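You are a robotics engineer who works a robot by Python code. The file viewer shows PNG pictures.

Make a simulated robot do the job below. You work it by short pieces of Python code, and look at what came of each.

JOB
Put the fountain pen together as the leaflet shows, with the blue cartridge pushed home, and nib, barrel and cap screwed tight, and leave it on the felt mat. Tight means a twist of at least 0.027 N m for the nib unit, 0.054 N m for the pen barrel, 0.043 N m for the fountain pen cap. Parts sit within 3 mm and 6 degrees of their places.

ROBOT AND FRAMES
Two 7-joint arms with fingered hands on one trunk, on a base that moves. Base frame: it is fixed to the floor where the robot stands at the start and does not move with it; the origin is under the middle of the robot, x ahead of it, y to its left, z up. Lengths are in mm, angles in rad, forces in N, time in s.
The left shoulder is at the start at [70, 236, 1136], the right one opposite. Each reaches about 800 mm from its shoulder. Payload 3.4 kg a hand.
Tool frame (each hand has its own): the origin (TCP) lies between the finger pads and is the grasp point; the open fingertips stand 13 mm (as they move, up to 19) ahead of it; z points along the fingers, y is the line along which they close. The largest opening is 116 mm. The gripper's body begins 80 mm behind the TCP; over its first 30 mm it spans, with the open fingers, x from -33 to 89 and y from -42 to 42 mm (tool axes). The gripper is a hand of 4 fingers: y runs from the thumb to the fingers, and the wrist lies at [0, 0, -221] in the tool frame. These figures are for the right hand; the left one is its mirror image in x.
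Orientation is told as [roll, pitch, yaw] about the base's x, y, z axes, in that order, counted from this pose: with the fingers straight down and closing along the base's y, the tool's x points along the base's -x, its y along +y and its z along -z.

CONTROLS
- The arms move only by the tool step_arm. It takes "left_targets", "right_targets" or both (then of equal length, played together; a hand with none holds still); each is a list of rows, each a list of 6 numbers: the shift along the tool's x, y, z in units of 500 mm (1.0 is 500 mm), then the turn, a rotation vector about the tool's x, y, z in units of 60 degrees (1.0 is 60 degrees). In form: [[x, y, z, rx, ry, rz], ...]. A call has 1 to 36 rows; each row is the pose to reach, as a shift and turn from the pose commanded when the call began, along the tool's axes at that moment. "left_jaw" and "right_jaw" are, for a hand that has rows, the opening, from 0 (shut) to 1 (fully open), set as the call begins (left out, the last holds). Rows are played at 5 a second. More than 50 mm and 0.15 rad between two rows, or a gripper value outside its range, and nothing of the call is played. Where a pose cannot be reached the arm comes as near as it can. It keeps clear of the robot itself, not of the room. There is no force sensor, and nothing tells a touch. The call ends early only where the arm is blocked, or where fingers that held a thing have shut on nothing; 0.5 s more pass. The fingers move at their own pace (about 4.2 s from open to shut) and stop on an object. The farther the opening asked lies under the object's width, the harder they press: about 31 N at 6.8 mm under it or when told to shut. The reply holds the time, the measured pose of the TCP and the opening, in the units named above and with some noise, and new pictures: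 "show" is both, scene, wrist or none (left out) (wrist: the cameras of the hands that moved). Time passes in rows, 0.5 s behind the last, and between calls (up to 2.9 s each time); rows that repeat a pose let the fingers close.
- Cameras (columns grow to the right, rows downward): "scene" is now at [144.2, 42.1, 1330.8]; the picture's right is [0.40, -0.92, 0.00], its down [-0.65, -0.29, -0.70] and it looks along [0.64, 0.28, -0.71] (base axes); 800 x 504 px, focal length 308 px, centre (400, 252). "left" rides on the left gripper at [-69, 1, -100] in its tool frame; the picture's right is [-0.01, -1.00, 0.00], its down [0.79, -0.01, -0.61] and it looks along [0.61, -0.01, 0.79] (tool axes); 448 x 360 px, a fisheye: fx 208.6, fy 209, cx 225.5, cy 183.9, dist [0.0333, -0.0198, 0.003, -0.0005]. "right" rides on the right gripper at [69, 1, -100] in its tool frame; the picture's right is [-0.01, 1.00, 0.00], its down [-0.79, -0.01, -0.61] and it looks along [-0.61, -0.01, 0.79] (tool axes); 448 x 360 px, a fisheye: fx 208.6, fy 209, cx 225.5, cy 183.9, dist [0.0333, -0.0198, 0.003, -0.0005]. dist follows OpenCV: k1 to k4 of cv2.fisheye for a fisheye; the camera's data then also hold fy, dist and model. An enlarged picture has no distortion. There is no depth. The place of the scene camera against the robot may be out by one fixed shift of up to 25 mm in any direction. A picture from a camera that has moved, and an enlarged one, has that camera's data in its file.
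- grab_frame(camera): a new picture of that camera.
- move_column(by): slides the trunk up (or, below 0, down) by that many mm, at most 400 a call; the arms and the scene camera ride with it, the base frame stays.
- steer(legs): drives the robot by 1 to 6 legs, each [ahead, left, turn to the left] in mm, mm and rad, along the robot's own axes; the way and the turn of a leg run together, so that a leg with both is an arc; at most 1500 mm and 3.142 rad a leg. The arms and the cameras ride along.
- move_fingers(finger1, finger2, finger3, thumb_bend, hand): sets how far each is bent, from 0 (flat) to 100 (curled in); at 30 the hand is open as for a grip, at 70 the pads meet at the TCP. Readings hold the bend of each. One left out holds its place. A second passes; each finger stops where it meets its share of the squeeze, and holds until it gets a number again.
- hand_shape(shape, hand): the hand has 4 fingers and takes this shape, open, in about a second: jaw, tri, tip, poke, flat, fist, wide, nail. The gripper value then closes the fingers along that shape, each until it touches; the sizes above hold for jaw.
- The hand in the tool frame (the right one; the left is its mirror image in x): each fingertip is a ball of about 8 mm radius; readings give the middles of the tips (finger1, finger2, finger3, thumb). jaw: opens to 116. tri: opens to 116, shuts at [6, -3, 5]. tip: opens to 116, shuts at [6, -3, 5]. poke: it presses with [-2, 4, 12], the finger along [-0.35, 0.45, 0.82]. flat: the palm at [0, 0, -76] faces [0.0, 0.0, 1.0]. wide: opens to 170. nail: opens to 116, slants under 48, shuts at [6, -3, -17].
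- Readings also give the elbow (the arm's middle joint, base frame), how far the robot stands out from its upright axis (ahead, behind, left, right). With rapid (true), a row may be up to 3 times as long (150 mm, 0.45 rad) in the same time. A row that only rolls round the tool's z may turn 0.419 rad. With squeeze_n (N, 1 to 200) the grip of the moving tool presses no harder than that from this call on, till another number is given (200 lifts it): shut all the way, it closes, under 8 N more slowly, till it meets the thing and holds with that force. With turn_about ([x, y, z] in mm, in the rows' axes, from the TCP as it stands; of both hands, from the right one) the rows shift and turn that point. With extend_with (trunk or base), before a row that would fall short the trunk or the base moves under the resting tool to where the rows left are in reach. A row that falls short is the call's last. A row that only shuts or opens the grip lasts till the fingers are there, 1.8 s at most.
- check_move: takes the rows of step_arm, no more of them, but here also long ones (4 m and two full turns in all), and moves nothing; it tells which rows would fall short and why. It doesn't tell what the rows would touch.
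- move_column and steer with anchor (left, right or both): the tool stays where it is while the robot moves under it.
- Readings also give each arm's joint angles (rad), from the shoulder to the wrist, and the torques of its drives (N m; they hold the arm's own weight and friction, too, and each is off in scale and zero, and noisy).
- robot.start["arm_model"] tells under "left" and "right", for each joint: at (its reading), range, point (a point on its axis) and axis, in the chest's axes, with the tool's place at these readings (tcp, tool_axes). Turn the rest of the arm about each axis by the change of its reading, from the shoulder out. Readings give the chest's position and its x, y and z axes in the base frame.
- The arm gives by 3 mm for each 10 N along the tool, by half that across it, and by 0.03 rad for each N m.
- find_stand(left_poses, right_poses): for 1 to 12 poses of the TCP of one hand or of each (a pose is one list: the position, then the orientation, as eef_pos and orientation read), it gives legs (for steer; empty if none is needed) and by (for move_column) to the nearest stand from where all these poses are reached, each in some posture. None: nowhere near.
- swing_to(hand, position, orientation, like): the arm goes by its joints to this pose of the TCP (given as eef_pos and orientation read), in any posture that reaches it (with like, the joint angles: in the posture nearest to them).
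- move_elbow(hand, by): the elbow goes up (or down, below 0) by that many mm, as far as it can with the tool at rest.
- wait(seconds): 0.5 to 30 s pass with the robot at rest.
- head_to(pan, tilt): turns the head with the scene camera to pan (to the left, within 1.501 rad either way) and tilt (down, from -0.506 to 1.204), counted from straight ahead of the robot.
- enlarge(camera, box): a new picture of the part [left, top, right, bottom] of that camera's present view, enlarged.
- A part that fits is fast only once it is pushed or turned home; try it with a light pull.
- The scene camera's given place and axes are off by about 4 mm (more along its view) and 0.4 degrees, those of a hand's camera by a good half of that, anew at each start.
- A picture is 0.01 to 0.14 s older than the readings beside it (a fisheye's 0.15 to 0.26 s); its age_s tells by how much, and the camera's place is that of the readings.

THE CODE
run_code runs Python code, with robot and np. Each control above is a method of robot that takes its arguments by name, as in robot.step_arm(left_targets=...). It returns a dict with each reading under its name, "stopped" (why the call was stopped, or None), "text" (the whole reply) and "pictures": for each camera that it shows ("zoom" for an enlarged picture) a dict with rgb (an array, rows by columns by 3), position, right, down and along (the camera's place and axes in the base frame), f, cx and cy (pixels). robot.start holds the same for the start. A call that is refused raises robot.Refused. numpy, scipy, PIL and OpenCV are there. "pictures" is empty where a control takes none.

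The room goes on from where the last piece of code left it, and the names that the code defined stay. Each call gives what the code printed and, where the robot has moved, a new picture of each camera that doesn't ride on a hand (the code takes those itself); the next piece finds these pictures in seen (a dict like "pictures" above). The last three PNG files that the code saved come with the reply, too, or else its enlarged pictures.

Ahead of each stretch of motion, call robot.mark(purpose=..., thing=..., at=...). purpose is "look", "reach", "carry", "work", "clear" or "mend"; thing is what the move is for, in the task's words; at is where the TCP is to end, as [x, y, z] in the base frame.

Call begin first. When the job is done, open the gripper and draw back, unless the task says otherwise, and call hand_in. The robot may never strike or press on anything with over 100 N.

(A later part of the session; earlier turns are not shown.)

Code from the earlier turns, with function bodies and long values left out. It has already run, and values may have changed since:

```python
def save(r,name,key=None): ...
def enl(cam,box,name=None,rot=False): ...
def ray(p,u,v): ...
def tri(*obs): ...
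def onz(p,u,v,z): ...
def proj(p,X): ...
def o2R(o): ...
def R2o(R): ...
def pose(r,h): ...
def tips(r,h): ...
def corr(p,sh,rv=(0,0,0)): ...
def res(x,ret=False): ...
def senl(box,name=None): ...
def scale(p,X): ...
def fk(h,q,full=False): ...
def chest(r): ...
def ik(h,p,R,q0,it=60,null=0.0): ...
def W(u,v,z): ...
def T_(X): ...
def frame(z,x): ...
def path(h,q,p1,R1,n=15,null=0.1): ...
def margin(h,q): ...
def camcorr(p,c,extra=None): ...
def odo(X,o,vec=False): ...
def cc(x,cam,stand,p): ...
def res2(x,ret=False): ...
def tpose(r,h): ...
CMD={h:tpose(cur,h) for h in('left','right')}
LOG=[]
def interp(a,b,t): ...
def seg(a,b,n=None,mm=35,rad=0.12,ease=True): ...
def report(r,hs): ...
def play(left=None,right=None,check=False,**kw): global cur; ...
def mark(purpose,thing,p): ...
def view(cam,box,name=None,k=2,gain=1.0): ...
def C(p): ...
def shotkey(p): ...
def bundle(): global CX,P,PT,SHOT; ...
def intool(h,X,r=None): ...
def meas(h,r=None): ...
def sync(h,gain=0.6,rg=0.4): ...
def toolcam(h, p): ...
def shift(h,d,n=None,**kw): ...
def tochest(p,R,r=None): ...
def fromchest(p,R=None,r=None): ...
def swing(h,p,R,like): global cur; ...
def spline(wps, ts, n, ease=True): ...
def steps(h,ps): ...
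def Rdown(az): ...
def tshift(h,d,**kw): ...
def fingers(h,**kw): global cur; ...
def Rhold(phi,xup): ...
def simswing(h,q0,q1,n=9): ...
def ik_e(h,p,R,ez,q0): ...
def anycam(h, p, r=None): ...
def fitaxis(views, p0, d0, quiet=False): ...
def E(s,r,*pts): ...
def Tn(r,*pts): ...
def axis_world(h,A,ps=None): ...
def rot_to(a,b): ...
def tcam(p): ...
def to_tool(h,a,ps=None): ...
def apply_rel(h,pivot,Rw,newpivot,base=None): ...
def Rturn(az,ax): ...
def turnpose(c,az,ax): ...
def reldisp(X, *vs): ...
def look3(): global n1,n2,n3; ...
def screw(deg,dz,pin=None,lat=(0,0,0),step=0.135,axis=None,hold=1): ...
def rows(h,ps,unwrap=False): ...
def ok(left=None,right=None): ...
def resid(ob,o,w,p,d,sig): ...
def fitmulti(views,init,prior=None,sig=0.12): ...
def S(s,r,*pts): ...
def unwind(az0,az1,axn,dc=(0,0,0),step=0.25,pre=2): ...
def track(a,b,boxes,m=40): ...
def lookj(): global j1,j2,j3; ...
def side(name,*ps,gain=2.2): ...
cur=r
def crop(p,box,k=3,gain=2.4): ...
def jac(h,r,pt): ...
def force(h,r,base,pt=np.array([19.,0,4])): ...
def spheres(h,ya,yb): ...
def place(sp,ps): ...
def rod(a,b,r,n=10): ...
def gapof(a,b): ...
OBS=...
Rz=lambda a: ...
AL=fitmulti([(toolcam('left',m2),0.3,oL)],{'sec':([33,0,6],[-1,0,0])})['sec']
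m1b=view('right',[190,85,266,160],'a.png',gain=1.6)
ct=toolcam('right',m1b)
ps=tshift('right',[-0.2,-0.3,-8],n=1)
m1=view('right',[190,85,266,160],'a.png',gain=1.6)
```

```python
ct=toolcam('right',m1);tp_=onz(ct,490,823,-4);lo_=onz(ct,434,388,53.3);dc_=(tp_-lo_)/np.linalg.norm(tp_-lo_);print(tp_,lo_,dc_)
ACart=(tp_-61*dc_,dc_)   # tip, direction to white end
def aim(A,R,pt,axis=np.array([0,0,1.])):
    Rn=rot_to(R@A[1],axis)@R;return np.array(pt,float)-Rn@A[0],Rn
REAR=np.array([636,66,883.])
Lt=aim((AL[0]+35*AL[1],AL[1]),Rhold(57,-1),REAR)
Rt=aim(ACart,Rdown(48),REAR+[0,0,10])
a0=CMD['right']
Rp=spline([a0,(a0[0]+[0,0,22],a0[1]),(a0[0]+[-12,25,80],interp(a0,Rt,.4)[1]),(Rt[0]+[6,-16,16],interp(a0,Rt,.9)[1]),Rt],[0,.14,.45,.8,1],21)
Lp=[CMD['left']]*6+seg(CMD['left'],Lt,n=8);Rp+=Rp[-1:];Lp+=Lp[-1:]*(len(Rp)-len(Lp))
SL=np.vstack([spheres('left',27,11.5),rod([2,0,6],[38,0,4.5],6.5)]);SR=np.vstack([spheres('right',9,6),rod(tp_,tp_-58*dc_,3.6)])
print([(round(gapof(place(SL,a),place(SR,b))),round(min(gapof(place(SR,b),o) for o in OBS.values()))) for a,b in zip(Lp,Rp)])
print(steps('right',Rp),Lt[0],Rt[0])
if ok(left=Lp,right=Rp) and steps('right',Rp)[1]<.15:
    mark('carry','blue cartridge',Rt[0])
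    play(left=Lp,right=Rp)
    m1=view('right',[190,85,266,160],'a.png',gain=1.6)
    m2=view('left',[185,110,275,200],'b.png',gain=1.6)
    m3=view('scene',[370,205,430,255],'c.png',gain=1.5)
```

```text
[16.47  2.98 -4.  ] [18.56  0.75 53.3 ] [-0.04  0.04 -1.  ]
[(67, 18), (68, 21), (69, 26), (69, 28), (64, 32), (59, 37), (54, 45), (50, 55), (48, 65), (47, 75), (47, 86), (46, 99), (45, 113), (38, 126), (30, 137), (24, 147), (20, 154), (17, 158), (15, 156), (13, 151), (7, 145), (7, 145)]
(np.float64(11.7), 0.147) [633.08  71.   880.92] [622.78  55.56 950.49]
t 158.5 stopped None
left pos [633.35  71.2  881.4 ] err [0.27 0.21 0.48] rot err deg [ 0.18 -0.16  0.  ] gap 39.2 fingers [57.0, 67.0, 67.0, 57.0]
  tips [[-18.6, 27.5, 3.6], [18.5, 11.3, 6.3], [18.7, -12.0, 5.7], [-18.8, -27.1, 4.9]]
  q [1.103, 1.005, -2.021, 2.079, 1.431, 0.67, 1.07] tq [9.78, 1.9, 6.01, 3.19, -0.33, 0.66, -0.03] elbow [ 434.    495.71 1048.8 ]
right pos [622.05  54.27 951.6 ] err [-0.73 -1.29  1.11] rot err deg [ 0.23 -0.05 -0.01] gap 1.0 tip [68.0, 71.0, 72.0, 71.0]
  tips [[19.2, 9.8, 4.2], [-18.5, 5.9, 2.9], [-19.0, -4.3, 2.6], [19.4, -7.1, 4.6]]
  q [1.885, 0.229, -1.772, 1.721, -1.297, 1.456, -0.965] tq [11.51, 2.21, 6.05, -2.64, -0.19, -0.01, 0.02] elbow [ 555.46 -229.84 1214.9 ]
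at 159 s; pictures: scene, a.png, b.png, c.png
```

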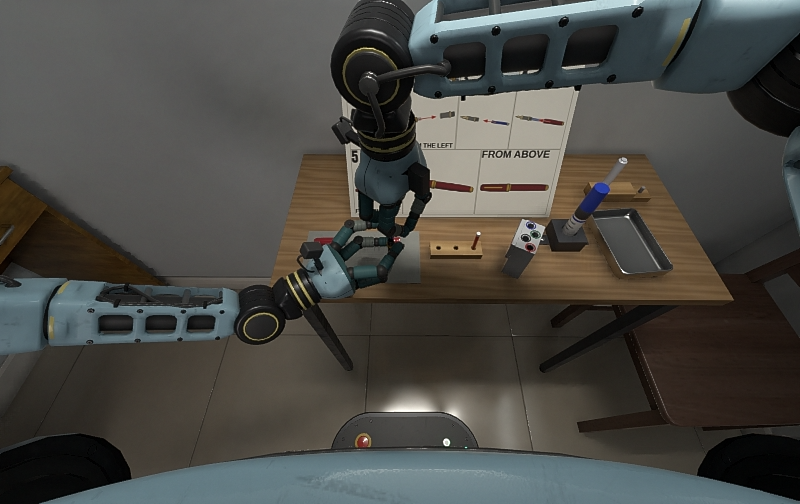

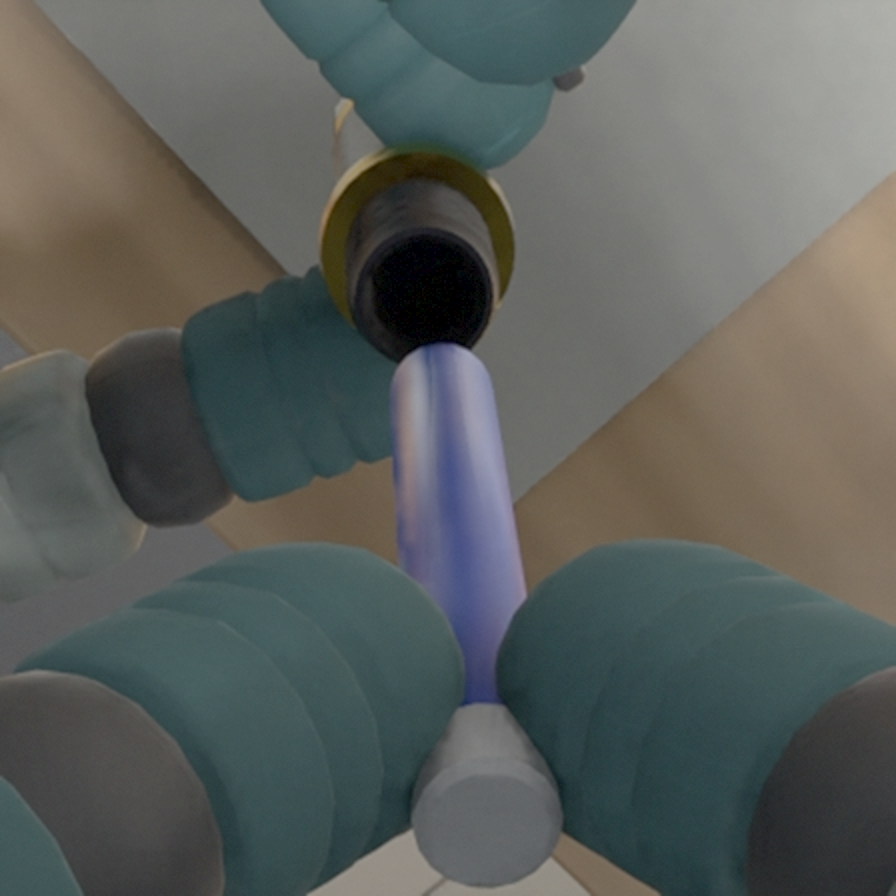

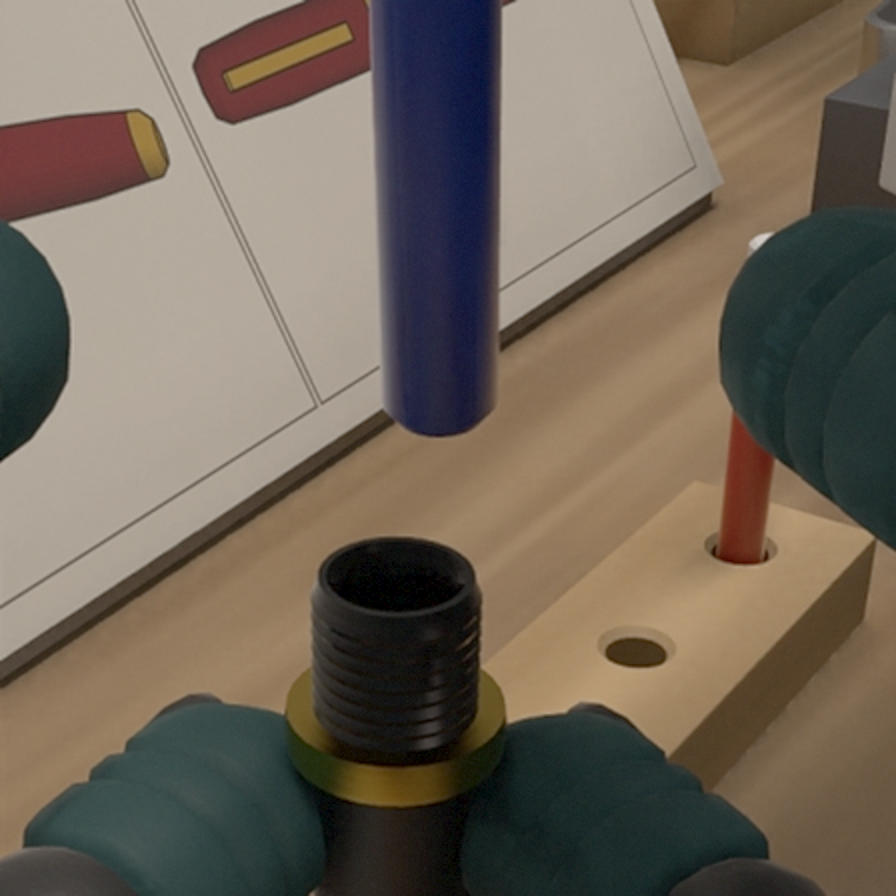

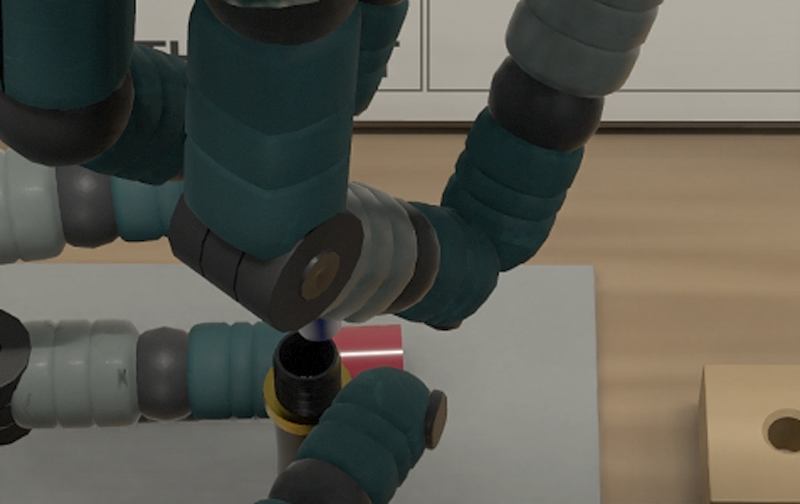

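```python
oL={'sec':E(25,7.5,(286,716),(396,768),(506,714))+E(22,7.5,(396,807))+Tn(5.6,(312,650),(481,650))+[('c',35,397,575)],
    'car':Tn(3.6,(370,10),(501,10),(377,200),(499,200),(383,390),(497,390))+E(0,2.8,(440,436))}
oR={'sec':[('c',35,425,296)]+E(25,7.5,(322,250),(514,245),(418,152)),'car':E(.8,3.6,(438,343))+Tn(3.6,(392,400),(496,400),(399,550),(519,550))+[('a',487,823)]}
sh=lambda o:{k:[(a[0],a[1]-35)+a[2:] if (k=='sec' and a[0] in'ces') else a for a in v] for k,v in o.items()}
sw=axis_world('left',AL)
F=fitmulti([(tcam(m2),0.3,sh(oL)),(tcam(m1),1.2,sh(oR))],{'sec':(sw[0]+35*sw[1],sw[1]),'car':([635,65,893],[0,0,1])},prior={'sec':(1.0,0.008)})
m4=view('left',[180,10,280,110],'a.png',gain=1.6)
c=tcam(m4);print([proj(c,F['car'][0]+s*F['car'][1]) for s in(50,55,60)])
c=tcam(m1);print([proj(c,F['car'][0]+s*F['car'][1]) for s in(56,58,60,62)])
```

```text
cost 9.8 n 44 shifts [-0.14  0.05  0.03  1.52  0.05  0.3 ] worst [22 14 17] [4.8  1.64 1.6 ]
sec [637.35  65.56 882.88] [-0.001, -0.003, 1.0] sd ang [0.43 0.43]
car [635.82  62.52 890.54] [0.01, 0.035, 0.999] sd ang [0.31 0.27]
axial 7.67 lateral [-1.53 -3.02 -0.01] sd [0.13 0.19 0.23] angle 2.27
[array([427.89, 593.75]), array([426.61, 515.5 ]), array([425.23, 431.9 ])]
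[array([500.35, 725.64]), array([502.51, 743.61]), array([504.74, 762.11]), array([507.02, 781.13])]
at 159 s; pictures: a.png
```

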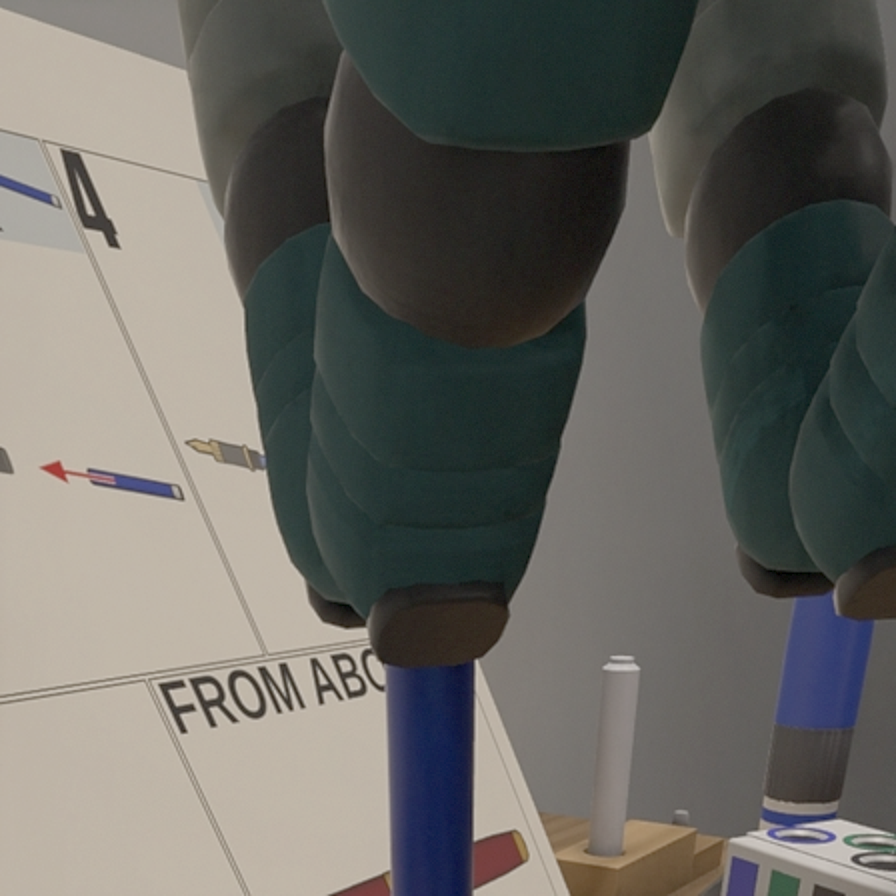

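```python
import os,glob
print(sorted(glob.glob('*.png')))
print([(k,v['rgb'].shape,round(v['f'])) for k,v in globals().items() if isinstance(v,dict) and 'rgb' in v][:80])
m5=view('scene',[490,60,590,160],'a.png')
```

```text
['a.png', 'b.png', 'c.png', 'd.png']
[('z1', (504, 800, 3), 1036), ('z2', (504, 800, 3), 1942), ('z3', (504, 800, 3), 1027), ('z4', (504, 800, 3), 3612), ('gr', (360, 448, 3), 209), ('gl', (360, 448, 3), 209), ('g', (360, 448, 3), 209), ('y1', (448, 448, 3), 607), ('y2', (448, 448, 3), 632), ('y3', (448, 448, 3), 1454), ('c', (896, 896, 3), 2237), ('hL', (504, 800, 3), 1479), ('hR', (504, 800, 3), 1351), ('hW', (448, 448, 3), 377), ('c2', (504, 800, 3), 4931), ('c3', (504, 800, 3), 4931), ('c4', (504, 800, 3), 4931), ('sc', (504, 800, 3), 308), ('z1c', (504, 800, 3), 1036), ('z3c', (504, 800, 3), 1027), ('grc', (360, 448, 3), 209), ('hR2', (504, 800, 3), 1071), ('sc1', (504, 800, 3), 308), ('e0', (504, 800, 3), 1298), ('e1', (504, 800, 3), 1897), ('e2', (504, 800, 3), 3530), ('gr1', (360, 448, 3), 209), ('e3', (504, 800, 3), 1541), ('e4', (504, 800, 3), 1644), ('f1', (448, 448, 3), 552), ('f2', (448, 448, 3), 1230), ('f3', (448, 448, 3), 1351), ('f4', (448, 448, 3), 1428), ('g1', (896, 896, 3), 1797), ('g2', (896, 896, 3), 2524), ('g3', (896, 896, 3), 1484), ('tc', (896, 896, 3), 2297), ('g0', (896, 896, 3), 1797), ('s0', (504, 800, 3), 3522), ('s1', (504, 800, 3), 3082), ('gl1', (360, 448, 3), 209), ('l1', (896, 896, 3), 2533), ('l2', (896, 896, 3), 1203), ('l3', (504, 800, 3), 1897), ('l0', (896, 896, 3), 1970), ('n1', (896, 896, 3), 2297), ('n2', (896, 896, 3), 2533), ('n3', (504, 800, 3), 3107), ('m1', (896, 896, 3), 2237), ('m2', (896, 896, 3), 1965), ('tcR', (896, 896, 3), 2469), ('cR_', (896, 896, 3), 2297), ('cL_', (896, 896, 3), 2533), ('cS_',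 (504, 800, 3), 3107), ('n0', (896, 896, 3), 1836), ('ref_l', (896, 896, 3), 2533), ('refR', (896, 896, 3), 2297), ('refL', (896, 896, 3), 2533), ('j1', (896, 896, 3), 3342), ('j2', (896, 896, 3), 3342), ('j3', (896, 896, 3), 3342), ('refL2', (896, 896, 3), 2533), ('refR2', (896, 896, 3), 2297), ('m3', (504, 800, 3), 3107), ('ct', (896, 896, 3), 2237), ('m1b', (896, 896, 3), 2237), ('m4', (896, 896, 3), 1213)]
at 159 s; pictures: a.png
```

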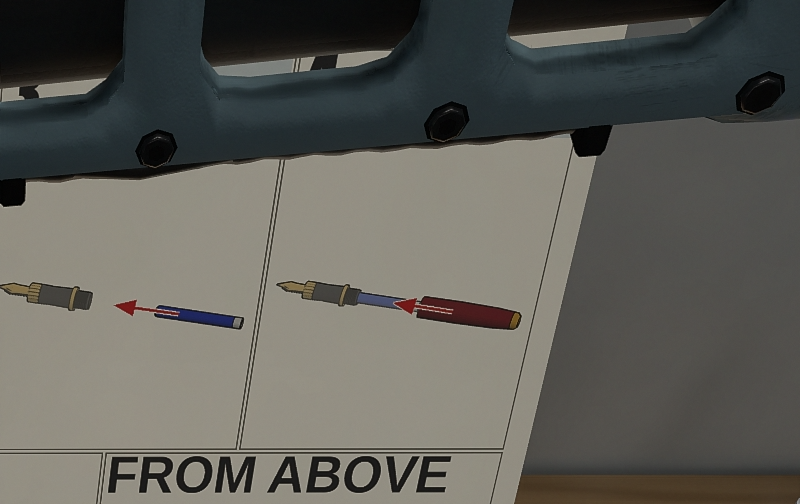

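```python
ACart=to_tool('right',F['car'])
tg=apply_rel('right',F['car'][0],rot_to(F['car'][1],F['sec'][1]),F['sec'][0]+2.2*F['sec'][1])
pm,Rm,dd=meas('right');e=pm-CMD['right'][0];print('now err',e)
tg=(tg[0]+0.4*e,tg[1])
ps=seg(CMD['right'],tg,n=2)
play(right=ps+ps[-1:])
def lookc():
    global m1,m2
    m1=view('right',[205,90,250,135],'a.png',gain=2.0)
    m2=view('left',[195,135,255,195],'b.png',gain=2.0)
lookc()
```

```text
now err [-0.58 -0.76  0.94]
t 159.3 stopped None
right pos [623.61  54.84 945.3 ] err [ 0.21 -1.13  0.41] rot err deg [-0.06  0.04 -0.14] gap 1.0 tip [68.0, 71.0, 72.0, 71.0]
  tips [[19.2, 9.8, 4.2], [-18.5, 5.9, 2.9], [-19.0, -4.3, 2.6], [19.4, -7.1, 4.6]]
  q [1.873, 0.258, -1.773, 1.758, -1.323, 1.414, -0.956] tq [10.98, 1.86, 6.41, -2.28, -0.12, -0.05, 0.07] elbow [ 551.03 -238.58 1210.1 ]
at 159 s; pictures: scene, a.png, b.png
```

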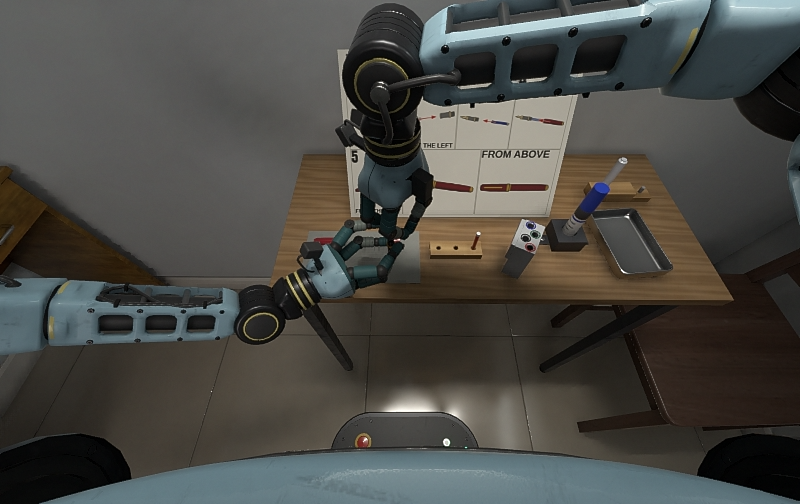

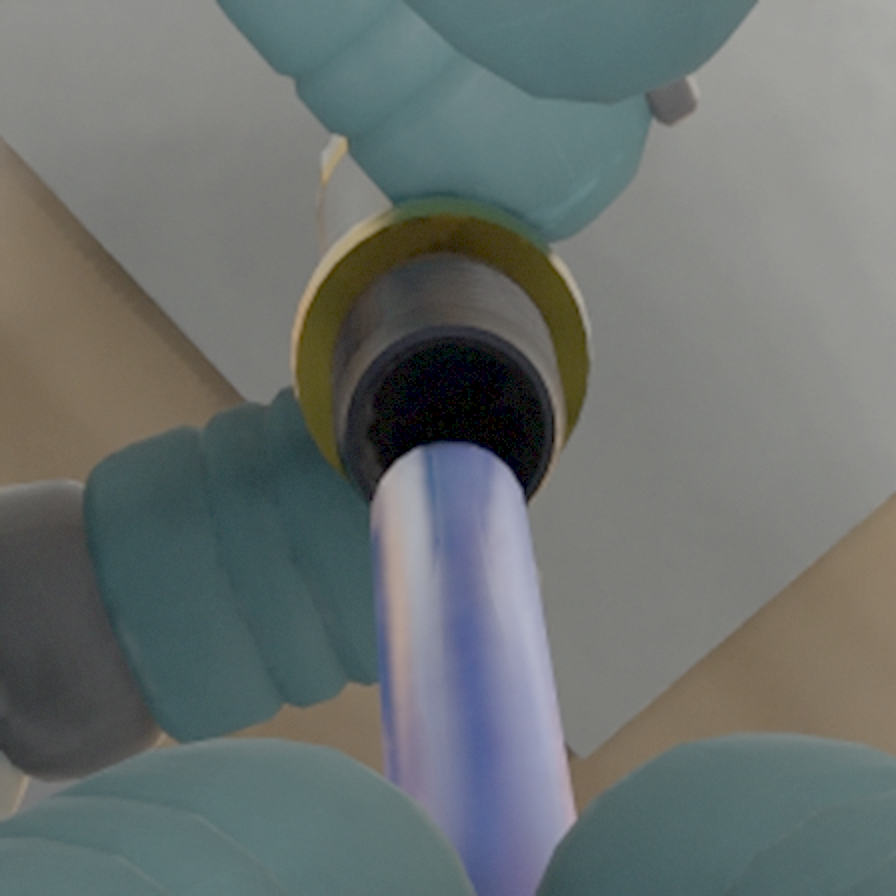

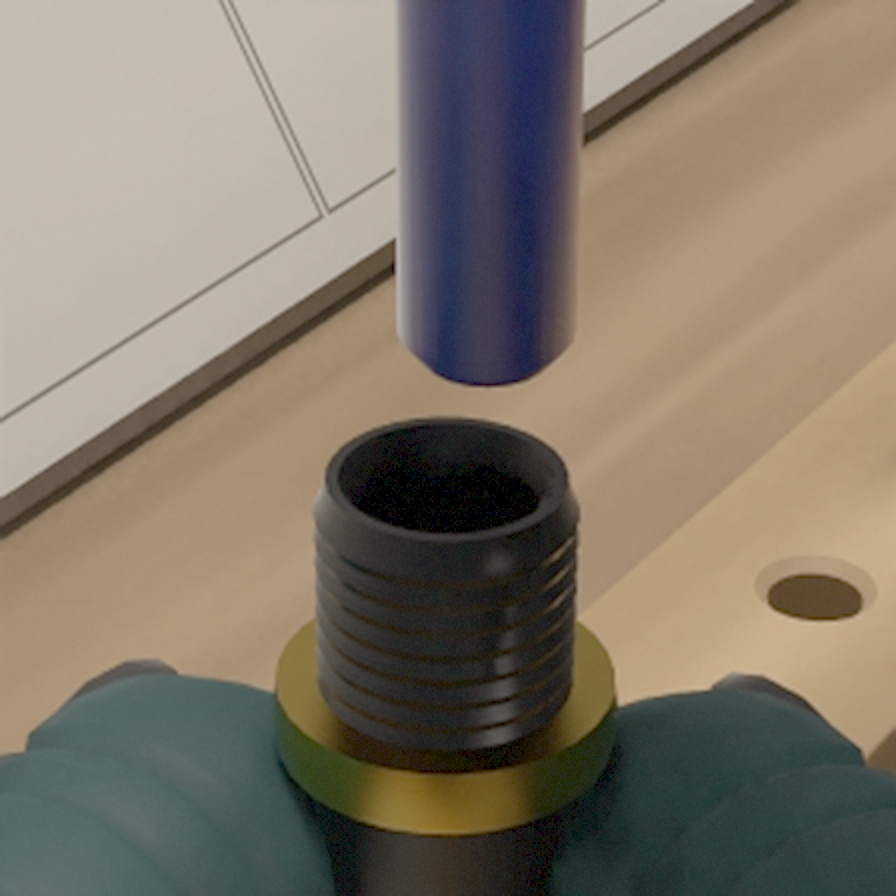

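```python
o1,o2=m1,m2
lookc()
print(track(o2,m2,[(380,280,600,400)]),track(o1,m1,[(290,190,600,400)]))
oL={'sec':E(25,7.5,(276,690),(446,773),(616,690))+E(22,7.5,(446,835))+Tn(5.6,(315,580),(578,580))+[('c',35,448,480)],
    'car':Tn(3.6,(398,10),(586,10),(397,310),(577,310))+E(0,2.8,(487,386))}
oR={'sec':[('c',35,450,434)]+E(25,7.5,(295,360),(589,352),(440,212)),'car':E(.8,3.6,(447,442))+Tn(3.6,(371,530),(529,520),(384,750),(564,750))}
F=fitmulti([(tcam(o2),0.3,sh(oL)),(tcam(o1),1.2,sh(oR))],{'sec':F['sec'],'car':axis_world('right',ACart)},prior={'sec':(1.0,0.008),'car':(5,0.008)})
```

```text
[(0, 0, 0.94)] [(0, 0, 0.94)]
cost 12.7 n 41 shifts [-0.06  0.11  0.01  0.34 -2.64  0.22] worst [20 29  1] [8.24 2.2  1.56]
sec [637.89  65.2  882.59] [-0.001, -0.004, 1.0] sd ang [0.43 0.4 ]
car [636.54  64.05 885.35] [0.002, -0.0, 1.0] sd ang [0.36 0.31]
axial 2.77 lateral [-1.35 -1.14 -0.01] sd [0.12 0.17 0.22] angle 0.26
at 159 s; pictures: a.png, b.png
```

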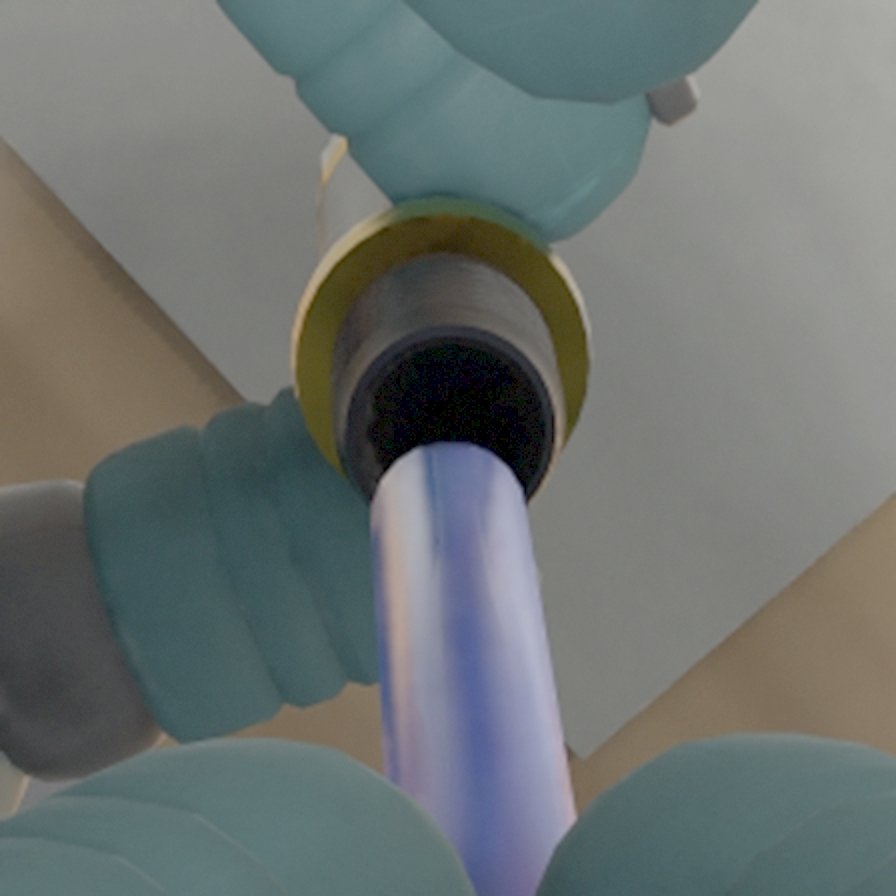

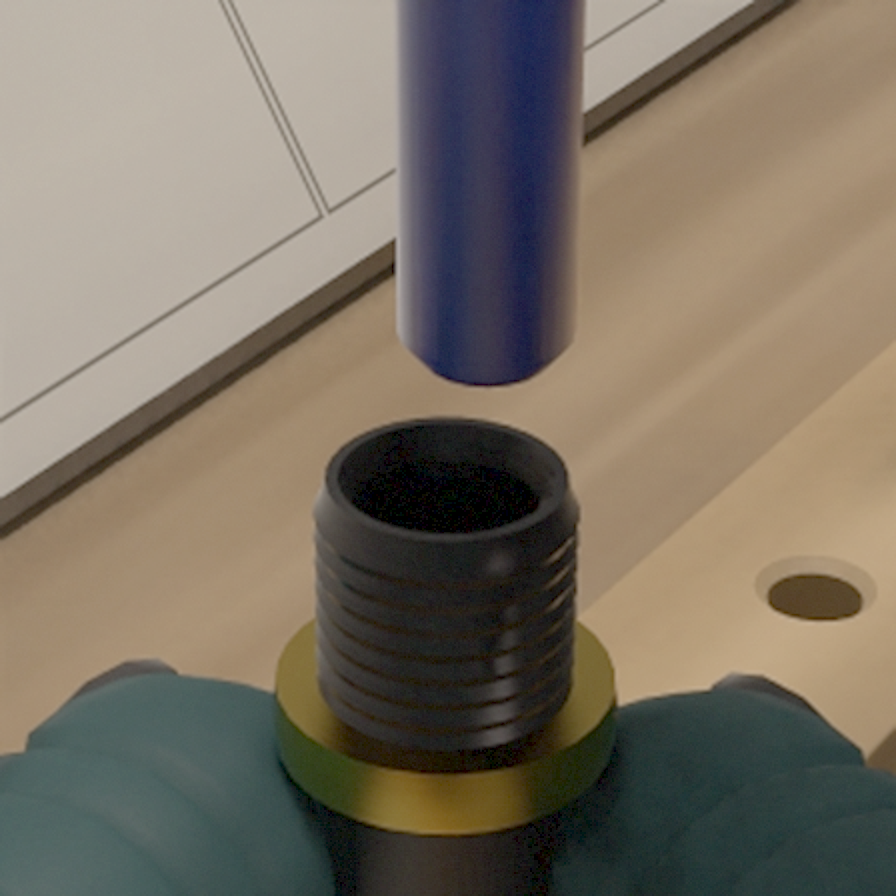

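```python
oL['car']=Tn(3.6,(398,10),(586,10),(397,310),(577,310))+[('c',0,487,354)]
oR['car']=E(1.0,3.6,(447,442))+Tn(3.6,(371,530),(529,520),(384,750),(564,750))
F=fitmulti([(tcam(o2),0.3,sh(oL)),(tcam(o1),1.2,sh(oR))],{'sec':F['sec'],'car':(F['car'][0]+[0,0,3],F['car'][1])},prior={'sec':(1.0,0.008),'car':(5,0.008)})
ACart=to_tool('right',F['car'])
dlt=F['sec'][0]+0.6*F['sec'][1]-F['car'][0];print(dlt)
ps=shift('right',dlt*[1,1,.4],n=1)+shift('right',dlt,n=1)
play(right=ps+ps[-1:])
lookc()
```

```text
cost 4.8 n 43 shifts [-0.04  0.09 -0.01  0.44 -2.78  0.27] worst [31  1 22] [2.31 1.47 0.94]
sec [637.99  65.03 882.47] [-0.001, -0.005, 1.0] sd ang [0.43 0.4 ]
car [636.68  63.95 888.29] [-0.0, -0.003, 1.0] sd ang [0.34 0.28]
axial 5.82 lateral [-1.31 -1.05 -0.01] sd [0.1  0.14 0.2 ] angle 0.13
[ 1.32  1.08 -5.21]
t 160.1 stopped None
right pos [625.3   55.49 939.9 ] err [ 0.58 -1.56  0.22] rot err deg [-0.1   0.08  0.03] gap 1.0 tip [68.0, 71.0, 72.0, 71.0]
  tips [[19.2, 9.8, 4.2], [-18.5, 5.9, 2.9], [-19.0, -4.3, 2.6], [19.4, -7.1, 4.6]]
  q [1.864, 0.255, -1.782, 1.749, -1.332, 1.407, -0.96] tq [11.12, 2.66, 6.54, -2.13, -0.17, -0.01, 0.09] elbow [ 552.87 -234.07 1211.8 ]
at 160 s; pictures: scene, a.png, b.png
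```

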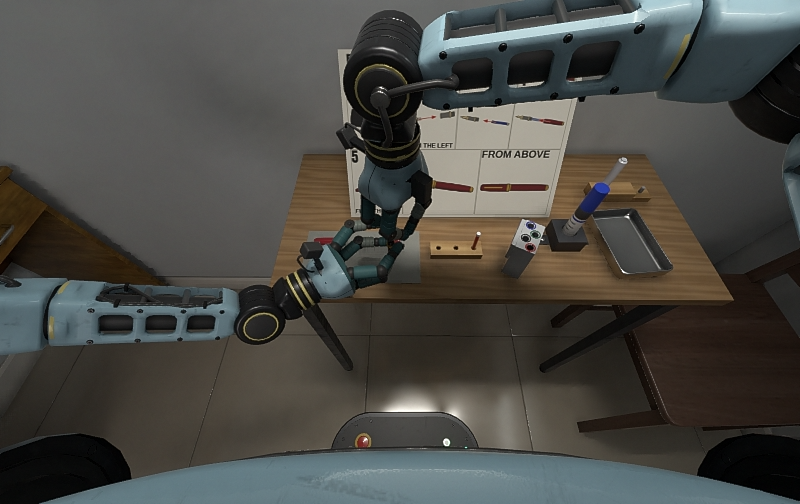

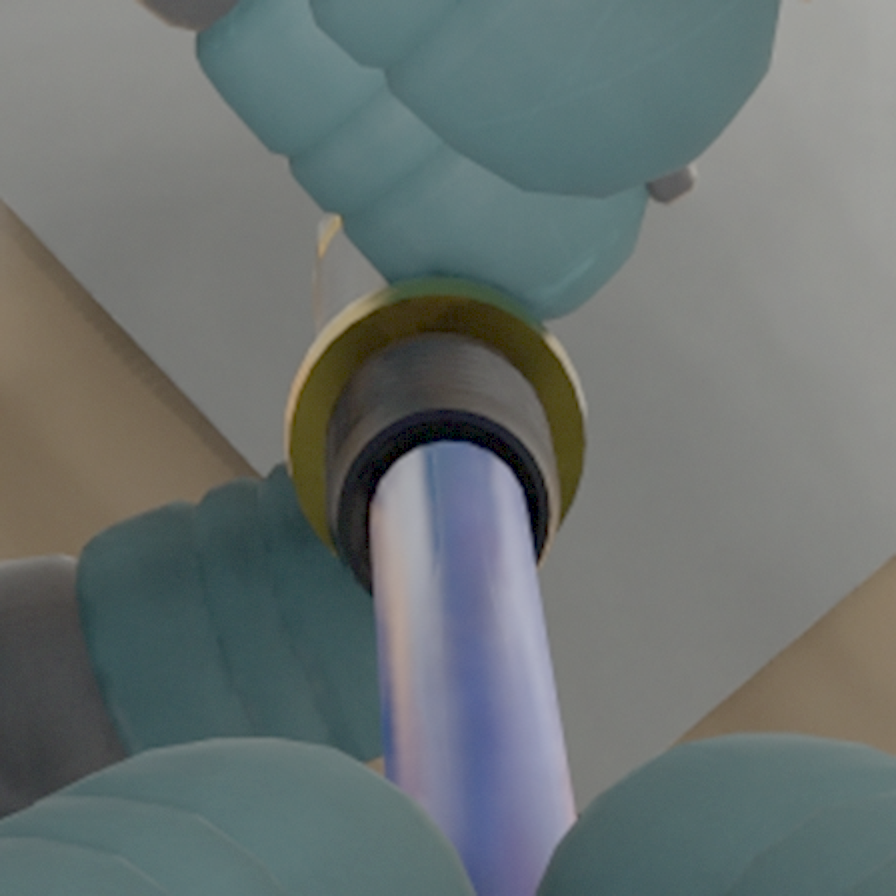

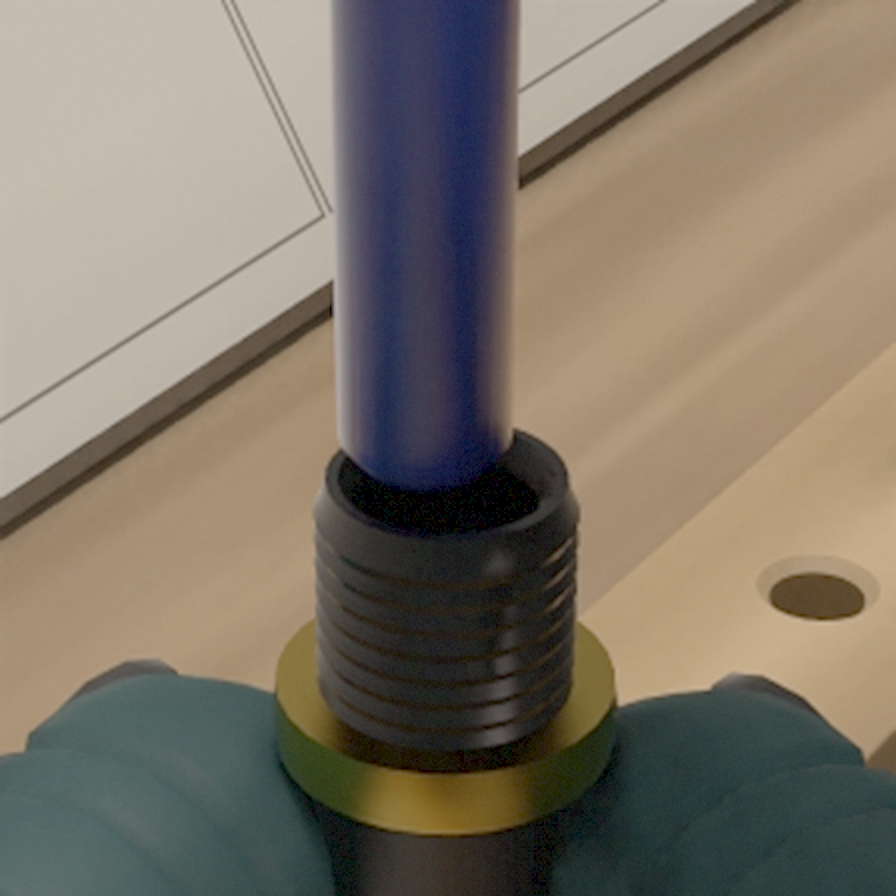

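```python
baseL=np.mean([r['left_joint torques'] for r in LOG[-3:]],0);baseR=np.mean([r['right_joint torques'] for r in LOG[-2:]],0)
lat=-0.7*np.array([np.cos(np.radians(45)),np.sin(np.radians(45)),0])
ps=shift('right',lat+[0,0,-1.5],n=1)+shift('right',lat+[0,0,-4],n=1)+shift('right',lat+[0,0,-7],n=1)
mark('work','blue cartridge',ps[-1][0]+[0,0,-6])
play(right=ps+ps[-1:])
def lookd():
    global m1,m2
    m1=view('right',[190,85,266,160],'a.png',gain=1.8)
    m2=view('left',[150,70,310,230],'b.png',gain=1.8)
    print('dtqL',np.array(cur['left_joint torques'])-baseL,'F',1000*force('left',cur,baseL),cur['left_fingertips'][1:3],tpose(cur,'left')[0])
lookd()
```

```text
t 161.1 stopped None
right pos [623.45  55.49 932.7 ] err [-0.77 -1.06  0.02] rot err deg [-0.09 -0.09 -0.08] gap 1.0 tip [68.0, 71.0, 72.0, 71.0]
  tips [[19.2, 9.8, 4.2], [-18.5, 5.9, 2.9], [-19.0, -4.3, 2.6], [19.4, -7.1, 4.6]]
  q [1.852, 0.251, -1.791, 1.754, -1.346, 1.393, -0.953] tq [10.92, 3.14, 6.24, -2.66, -0.2, -0.07, 0.02] elbow [ 553.53 -236.58 1205.  ]
dtqL [-0.   -0.08 -0.    0.01  0.   -0.    0.  ] F [-0.07  0.16  0.02] [[18.5, 11.3, 6.3], [18.7, -12.0, 5.7]] [633.45  71.18 881.4 ]
at 161 s; pictures: scene, a.png, b.png
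```

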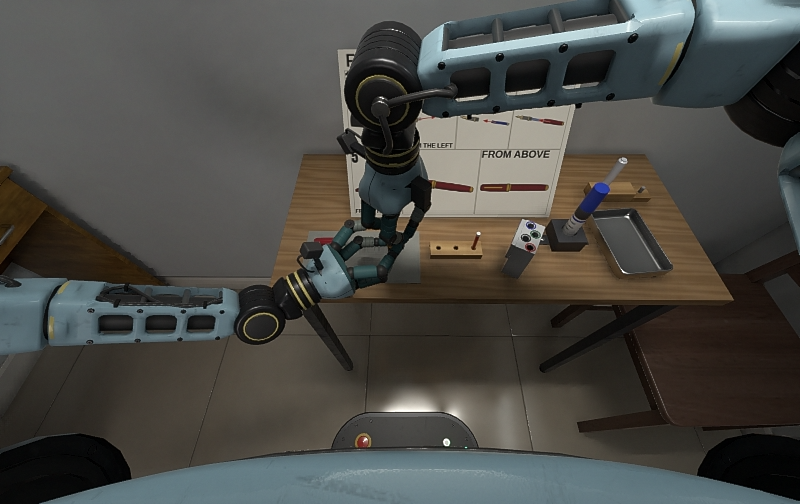

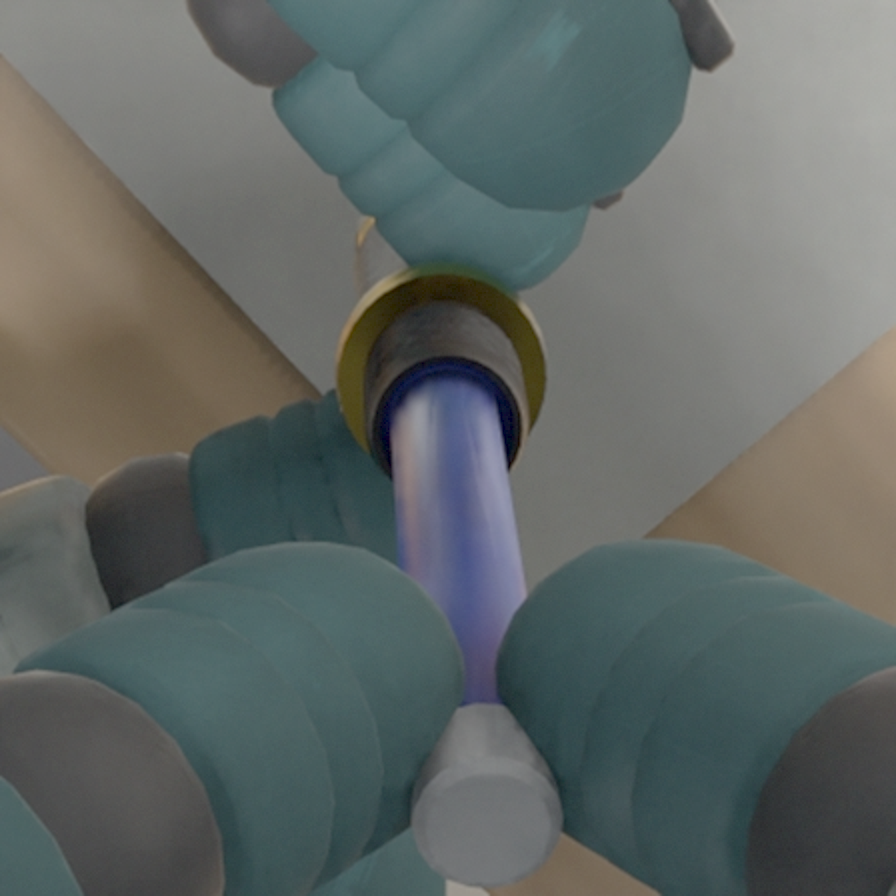

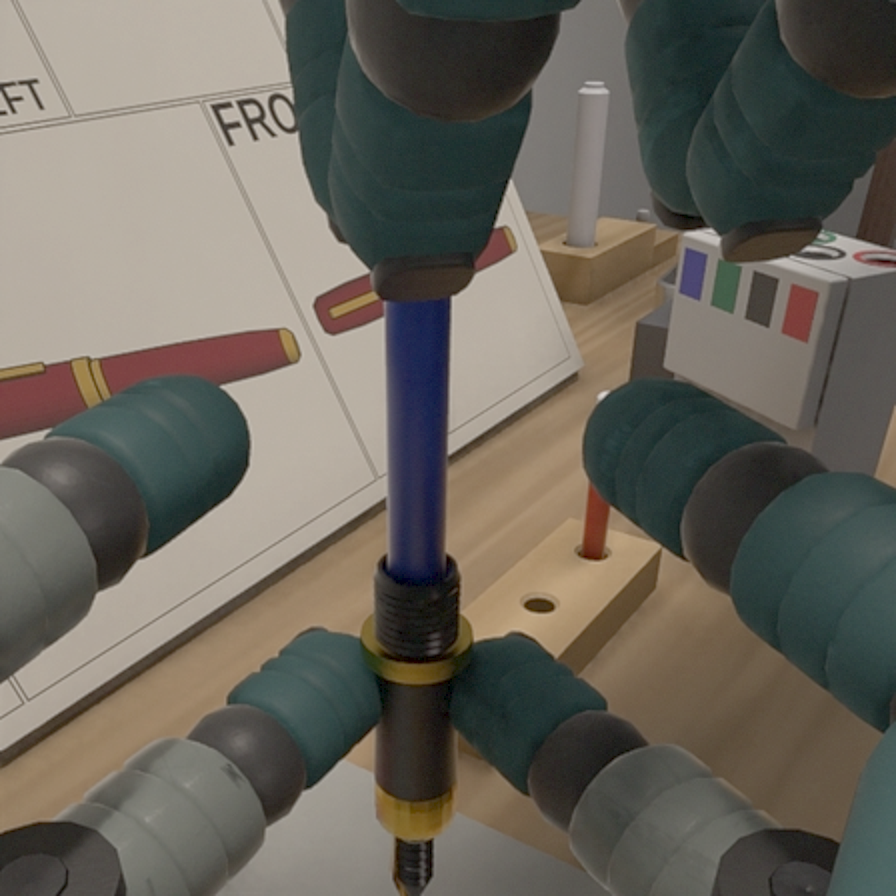

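```python
d1,d2=m1,m2
ps=shift('right',[0,0,-6],n=2,ease=False)
play(right=ps+ps[-1:])
lookd()
print('top in pinch',track(d1,m1,[(420,760,580,890)]),'nail',track(d2,m2,[(360,230,490,305)],m=80),'ring',track(d2,m2,[(360,610,475,690),(370,780,460,850)]),'bg',track(d2,m2,[(510,580,570,630)]))
```

```text
t 161.8 stopped None
right pos [623.95  55.89 926.7 ] err [-0.27 -0.66  0.02] rot err deg [ 0.02  0.12 -0.08] gap 1.0 tip [68.0, 71.0, 72.0, 71.0]
  tips [[19.2, 9.8, 4.2], [-18.5, 5.9, 2.9], [-19.0, -4.3, 2.6], [19.4, -7.1, 4.6]]
  q [1.845, 0.251, -1.799, 1.754, -1.354, 1.384, -0.953] tq [10.47, 2.58, 5.75, -1.97, -0.13, -0.02, 0.08] elbow [ 555.8  -235.14 1203.2 ]
dtqL [ 0.17 -0.53  0.68  0.18 -0.14  0.32  0.04] F [-0.11  0.47 -1.54] [[18.5, 11.3, 6.3], [18.7, -12.0, 5.7]] [633.47  71.28 880.9 ]
top in pinch [(-1, 0, 0.93)] nail [(-1, 39, 0.75)] ring [(0, 0, 0.96), (0, 0, 0.98)] bg [(-1, 0, 0.98)]
at 162 s; pictures: scene, a.png, b.png
```

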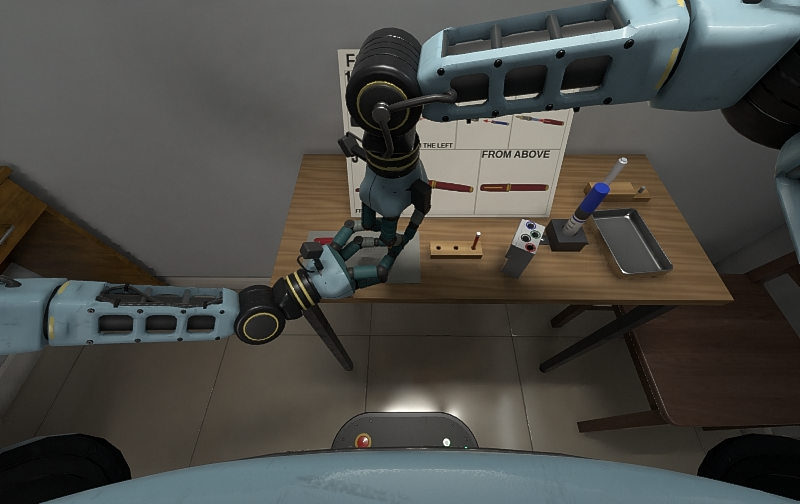

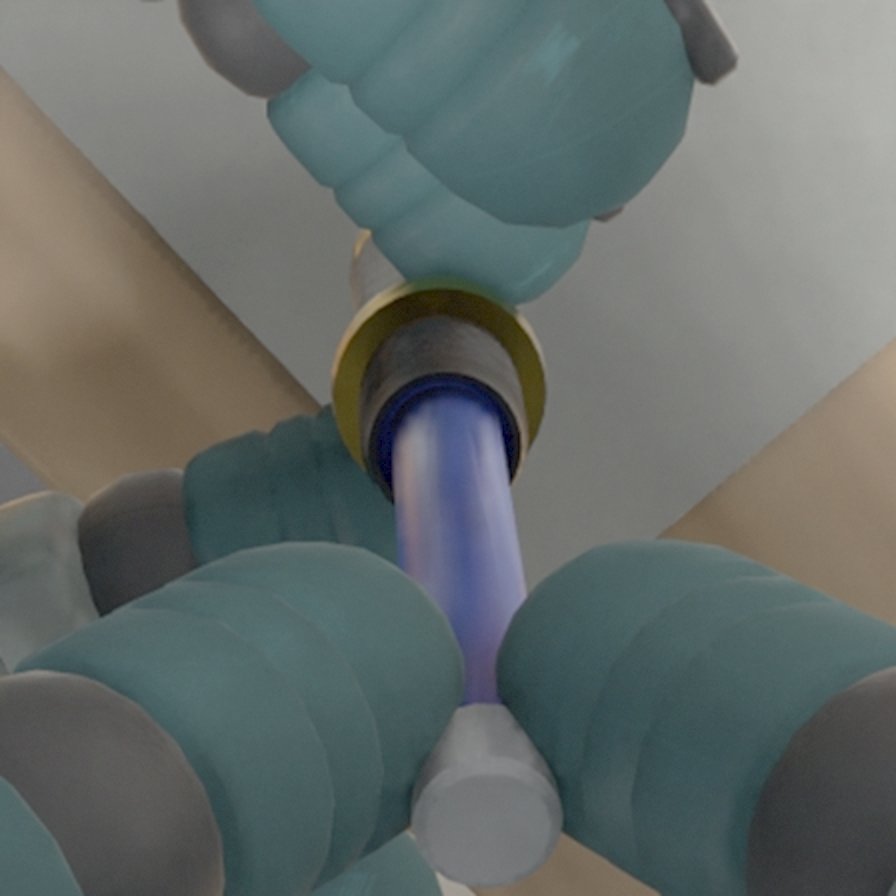

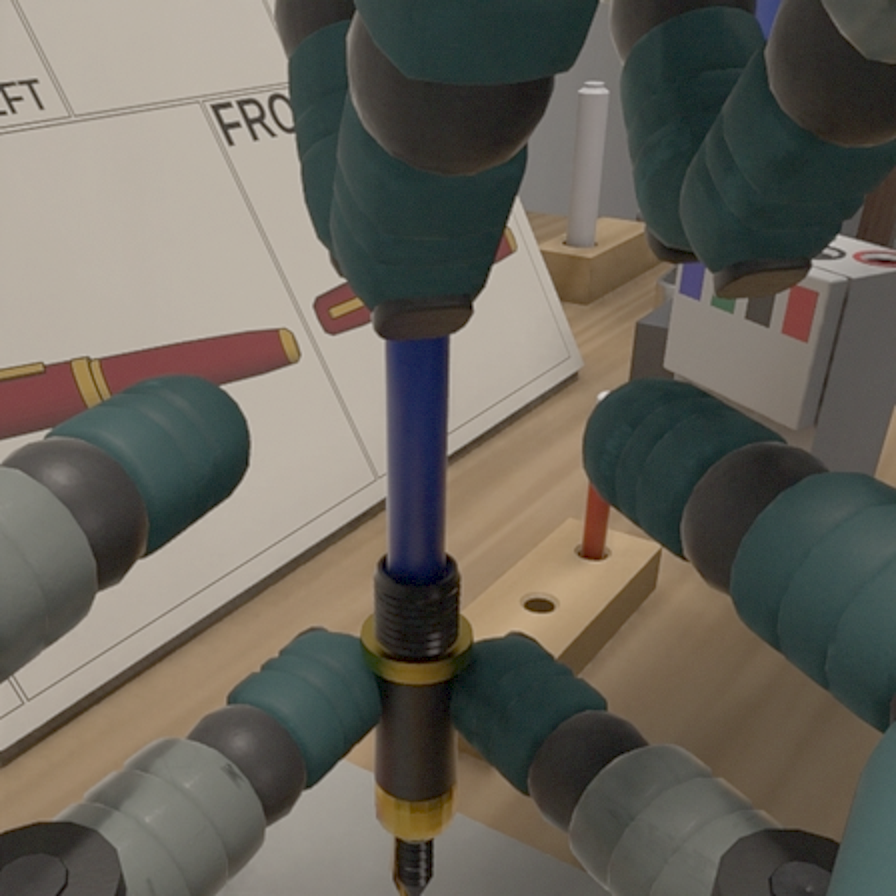

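```python
def depth():
    c=toolcam('left',m2);t=track(d2,m2,[(365,250,485,305)],m=120)[0];g=track(d2,m2,[(360,610,475,690)],m=60)[0]
    x=lambda u,v,z:onz(c,u,v,z)[0]
    dn=x(423+t[0],300+t[1],-3)-x(423,300,-3);dg=x(417+g[0],665+g[1],-2)-x(417,665,-2)
    print('nail',t,round(dn,2),'ring',g,round(dg,2),'depth',round(6+dn-dg,2),'top in pinch',track(d1,m1,[(420,760,580,890)]))
lookd();depth()
ps=shift('right',[0,0,-4],n=2,ease=False)
play(right=ps+ps[-1:])
lookd();depth()
```

```text
dtqL [ 0.17 -0.53  0.68  0.18 -0.14  0.32  0.04] F [-0.11  0.47 -1.54] [[18.5, 11.3, 6.3], [18.7, -12.0, 5.7]] [633.47  71.28 880.9 ]
nail (0, 39, 0.76) 3.84 ring (0, 0, 0.96) 0.0 depth 9.84 top in pinch [(-1, 0, 0.93)]
t 162.6 stopped None
right pos [623.9   57.03 924.2 ] err [-0.32  0.47  1.52] rot err deg [ 0.19 -0.11 -0.08] gap 1.1 tip [69.0, 71.0, 72.0, 71.0]
  tips [[19.2, 9.8, 4.2], [-18.5, 5.9, 2.9], [-19.0, -4.3, 2.6], [19.4, -7.1, 4.6]]
  q [1.84, 0.251, -1.803, 1.758, -1.361, 1.377, -0.948] tq [9.12, 1.86, 4.69, -1.31, -0.09, 0.1, 0.05] elbow [ 554.12 -233.53 1203.4 ]
dtqL [ 2.13 -0.85  2.91  1.19 -0.35  0.92  0.02] F [-1.94  2.71 -4.55] [[18.5, 11.3, 6.3], [18.7, -12.0, 5.7]] [632.58  71.89 879.2 ]
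nail (4, 70, 0.7) 7.03 ring (1, 5, 0.93) 0.8 depth 12.23 top in pinch [(-1, 5, 0.9)]
at 163 s; pictures: scene, a.png, b.png
```

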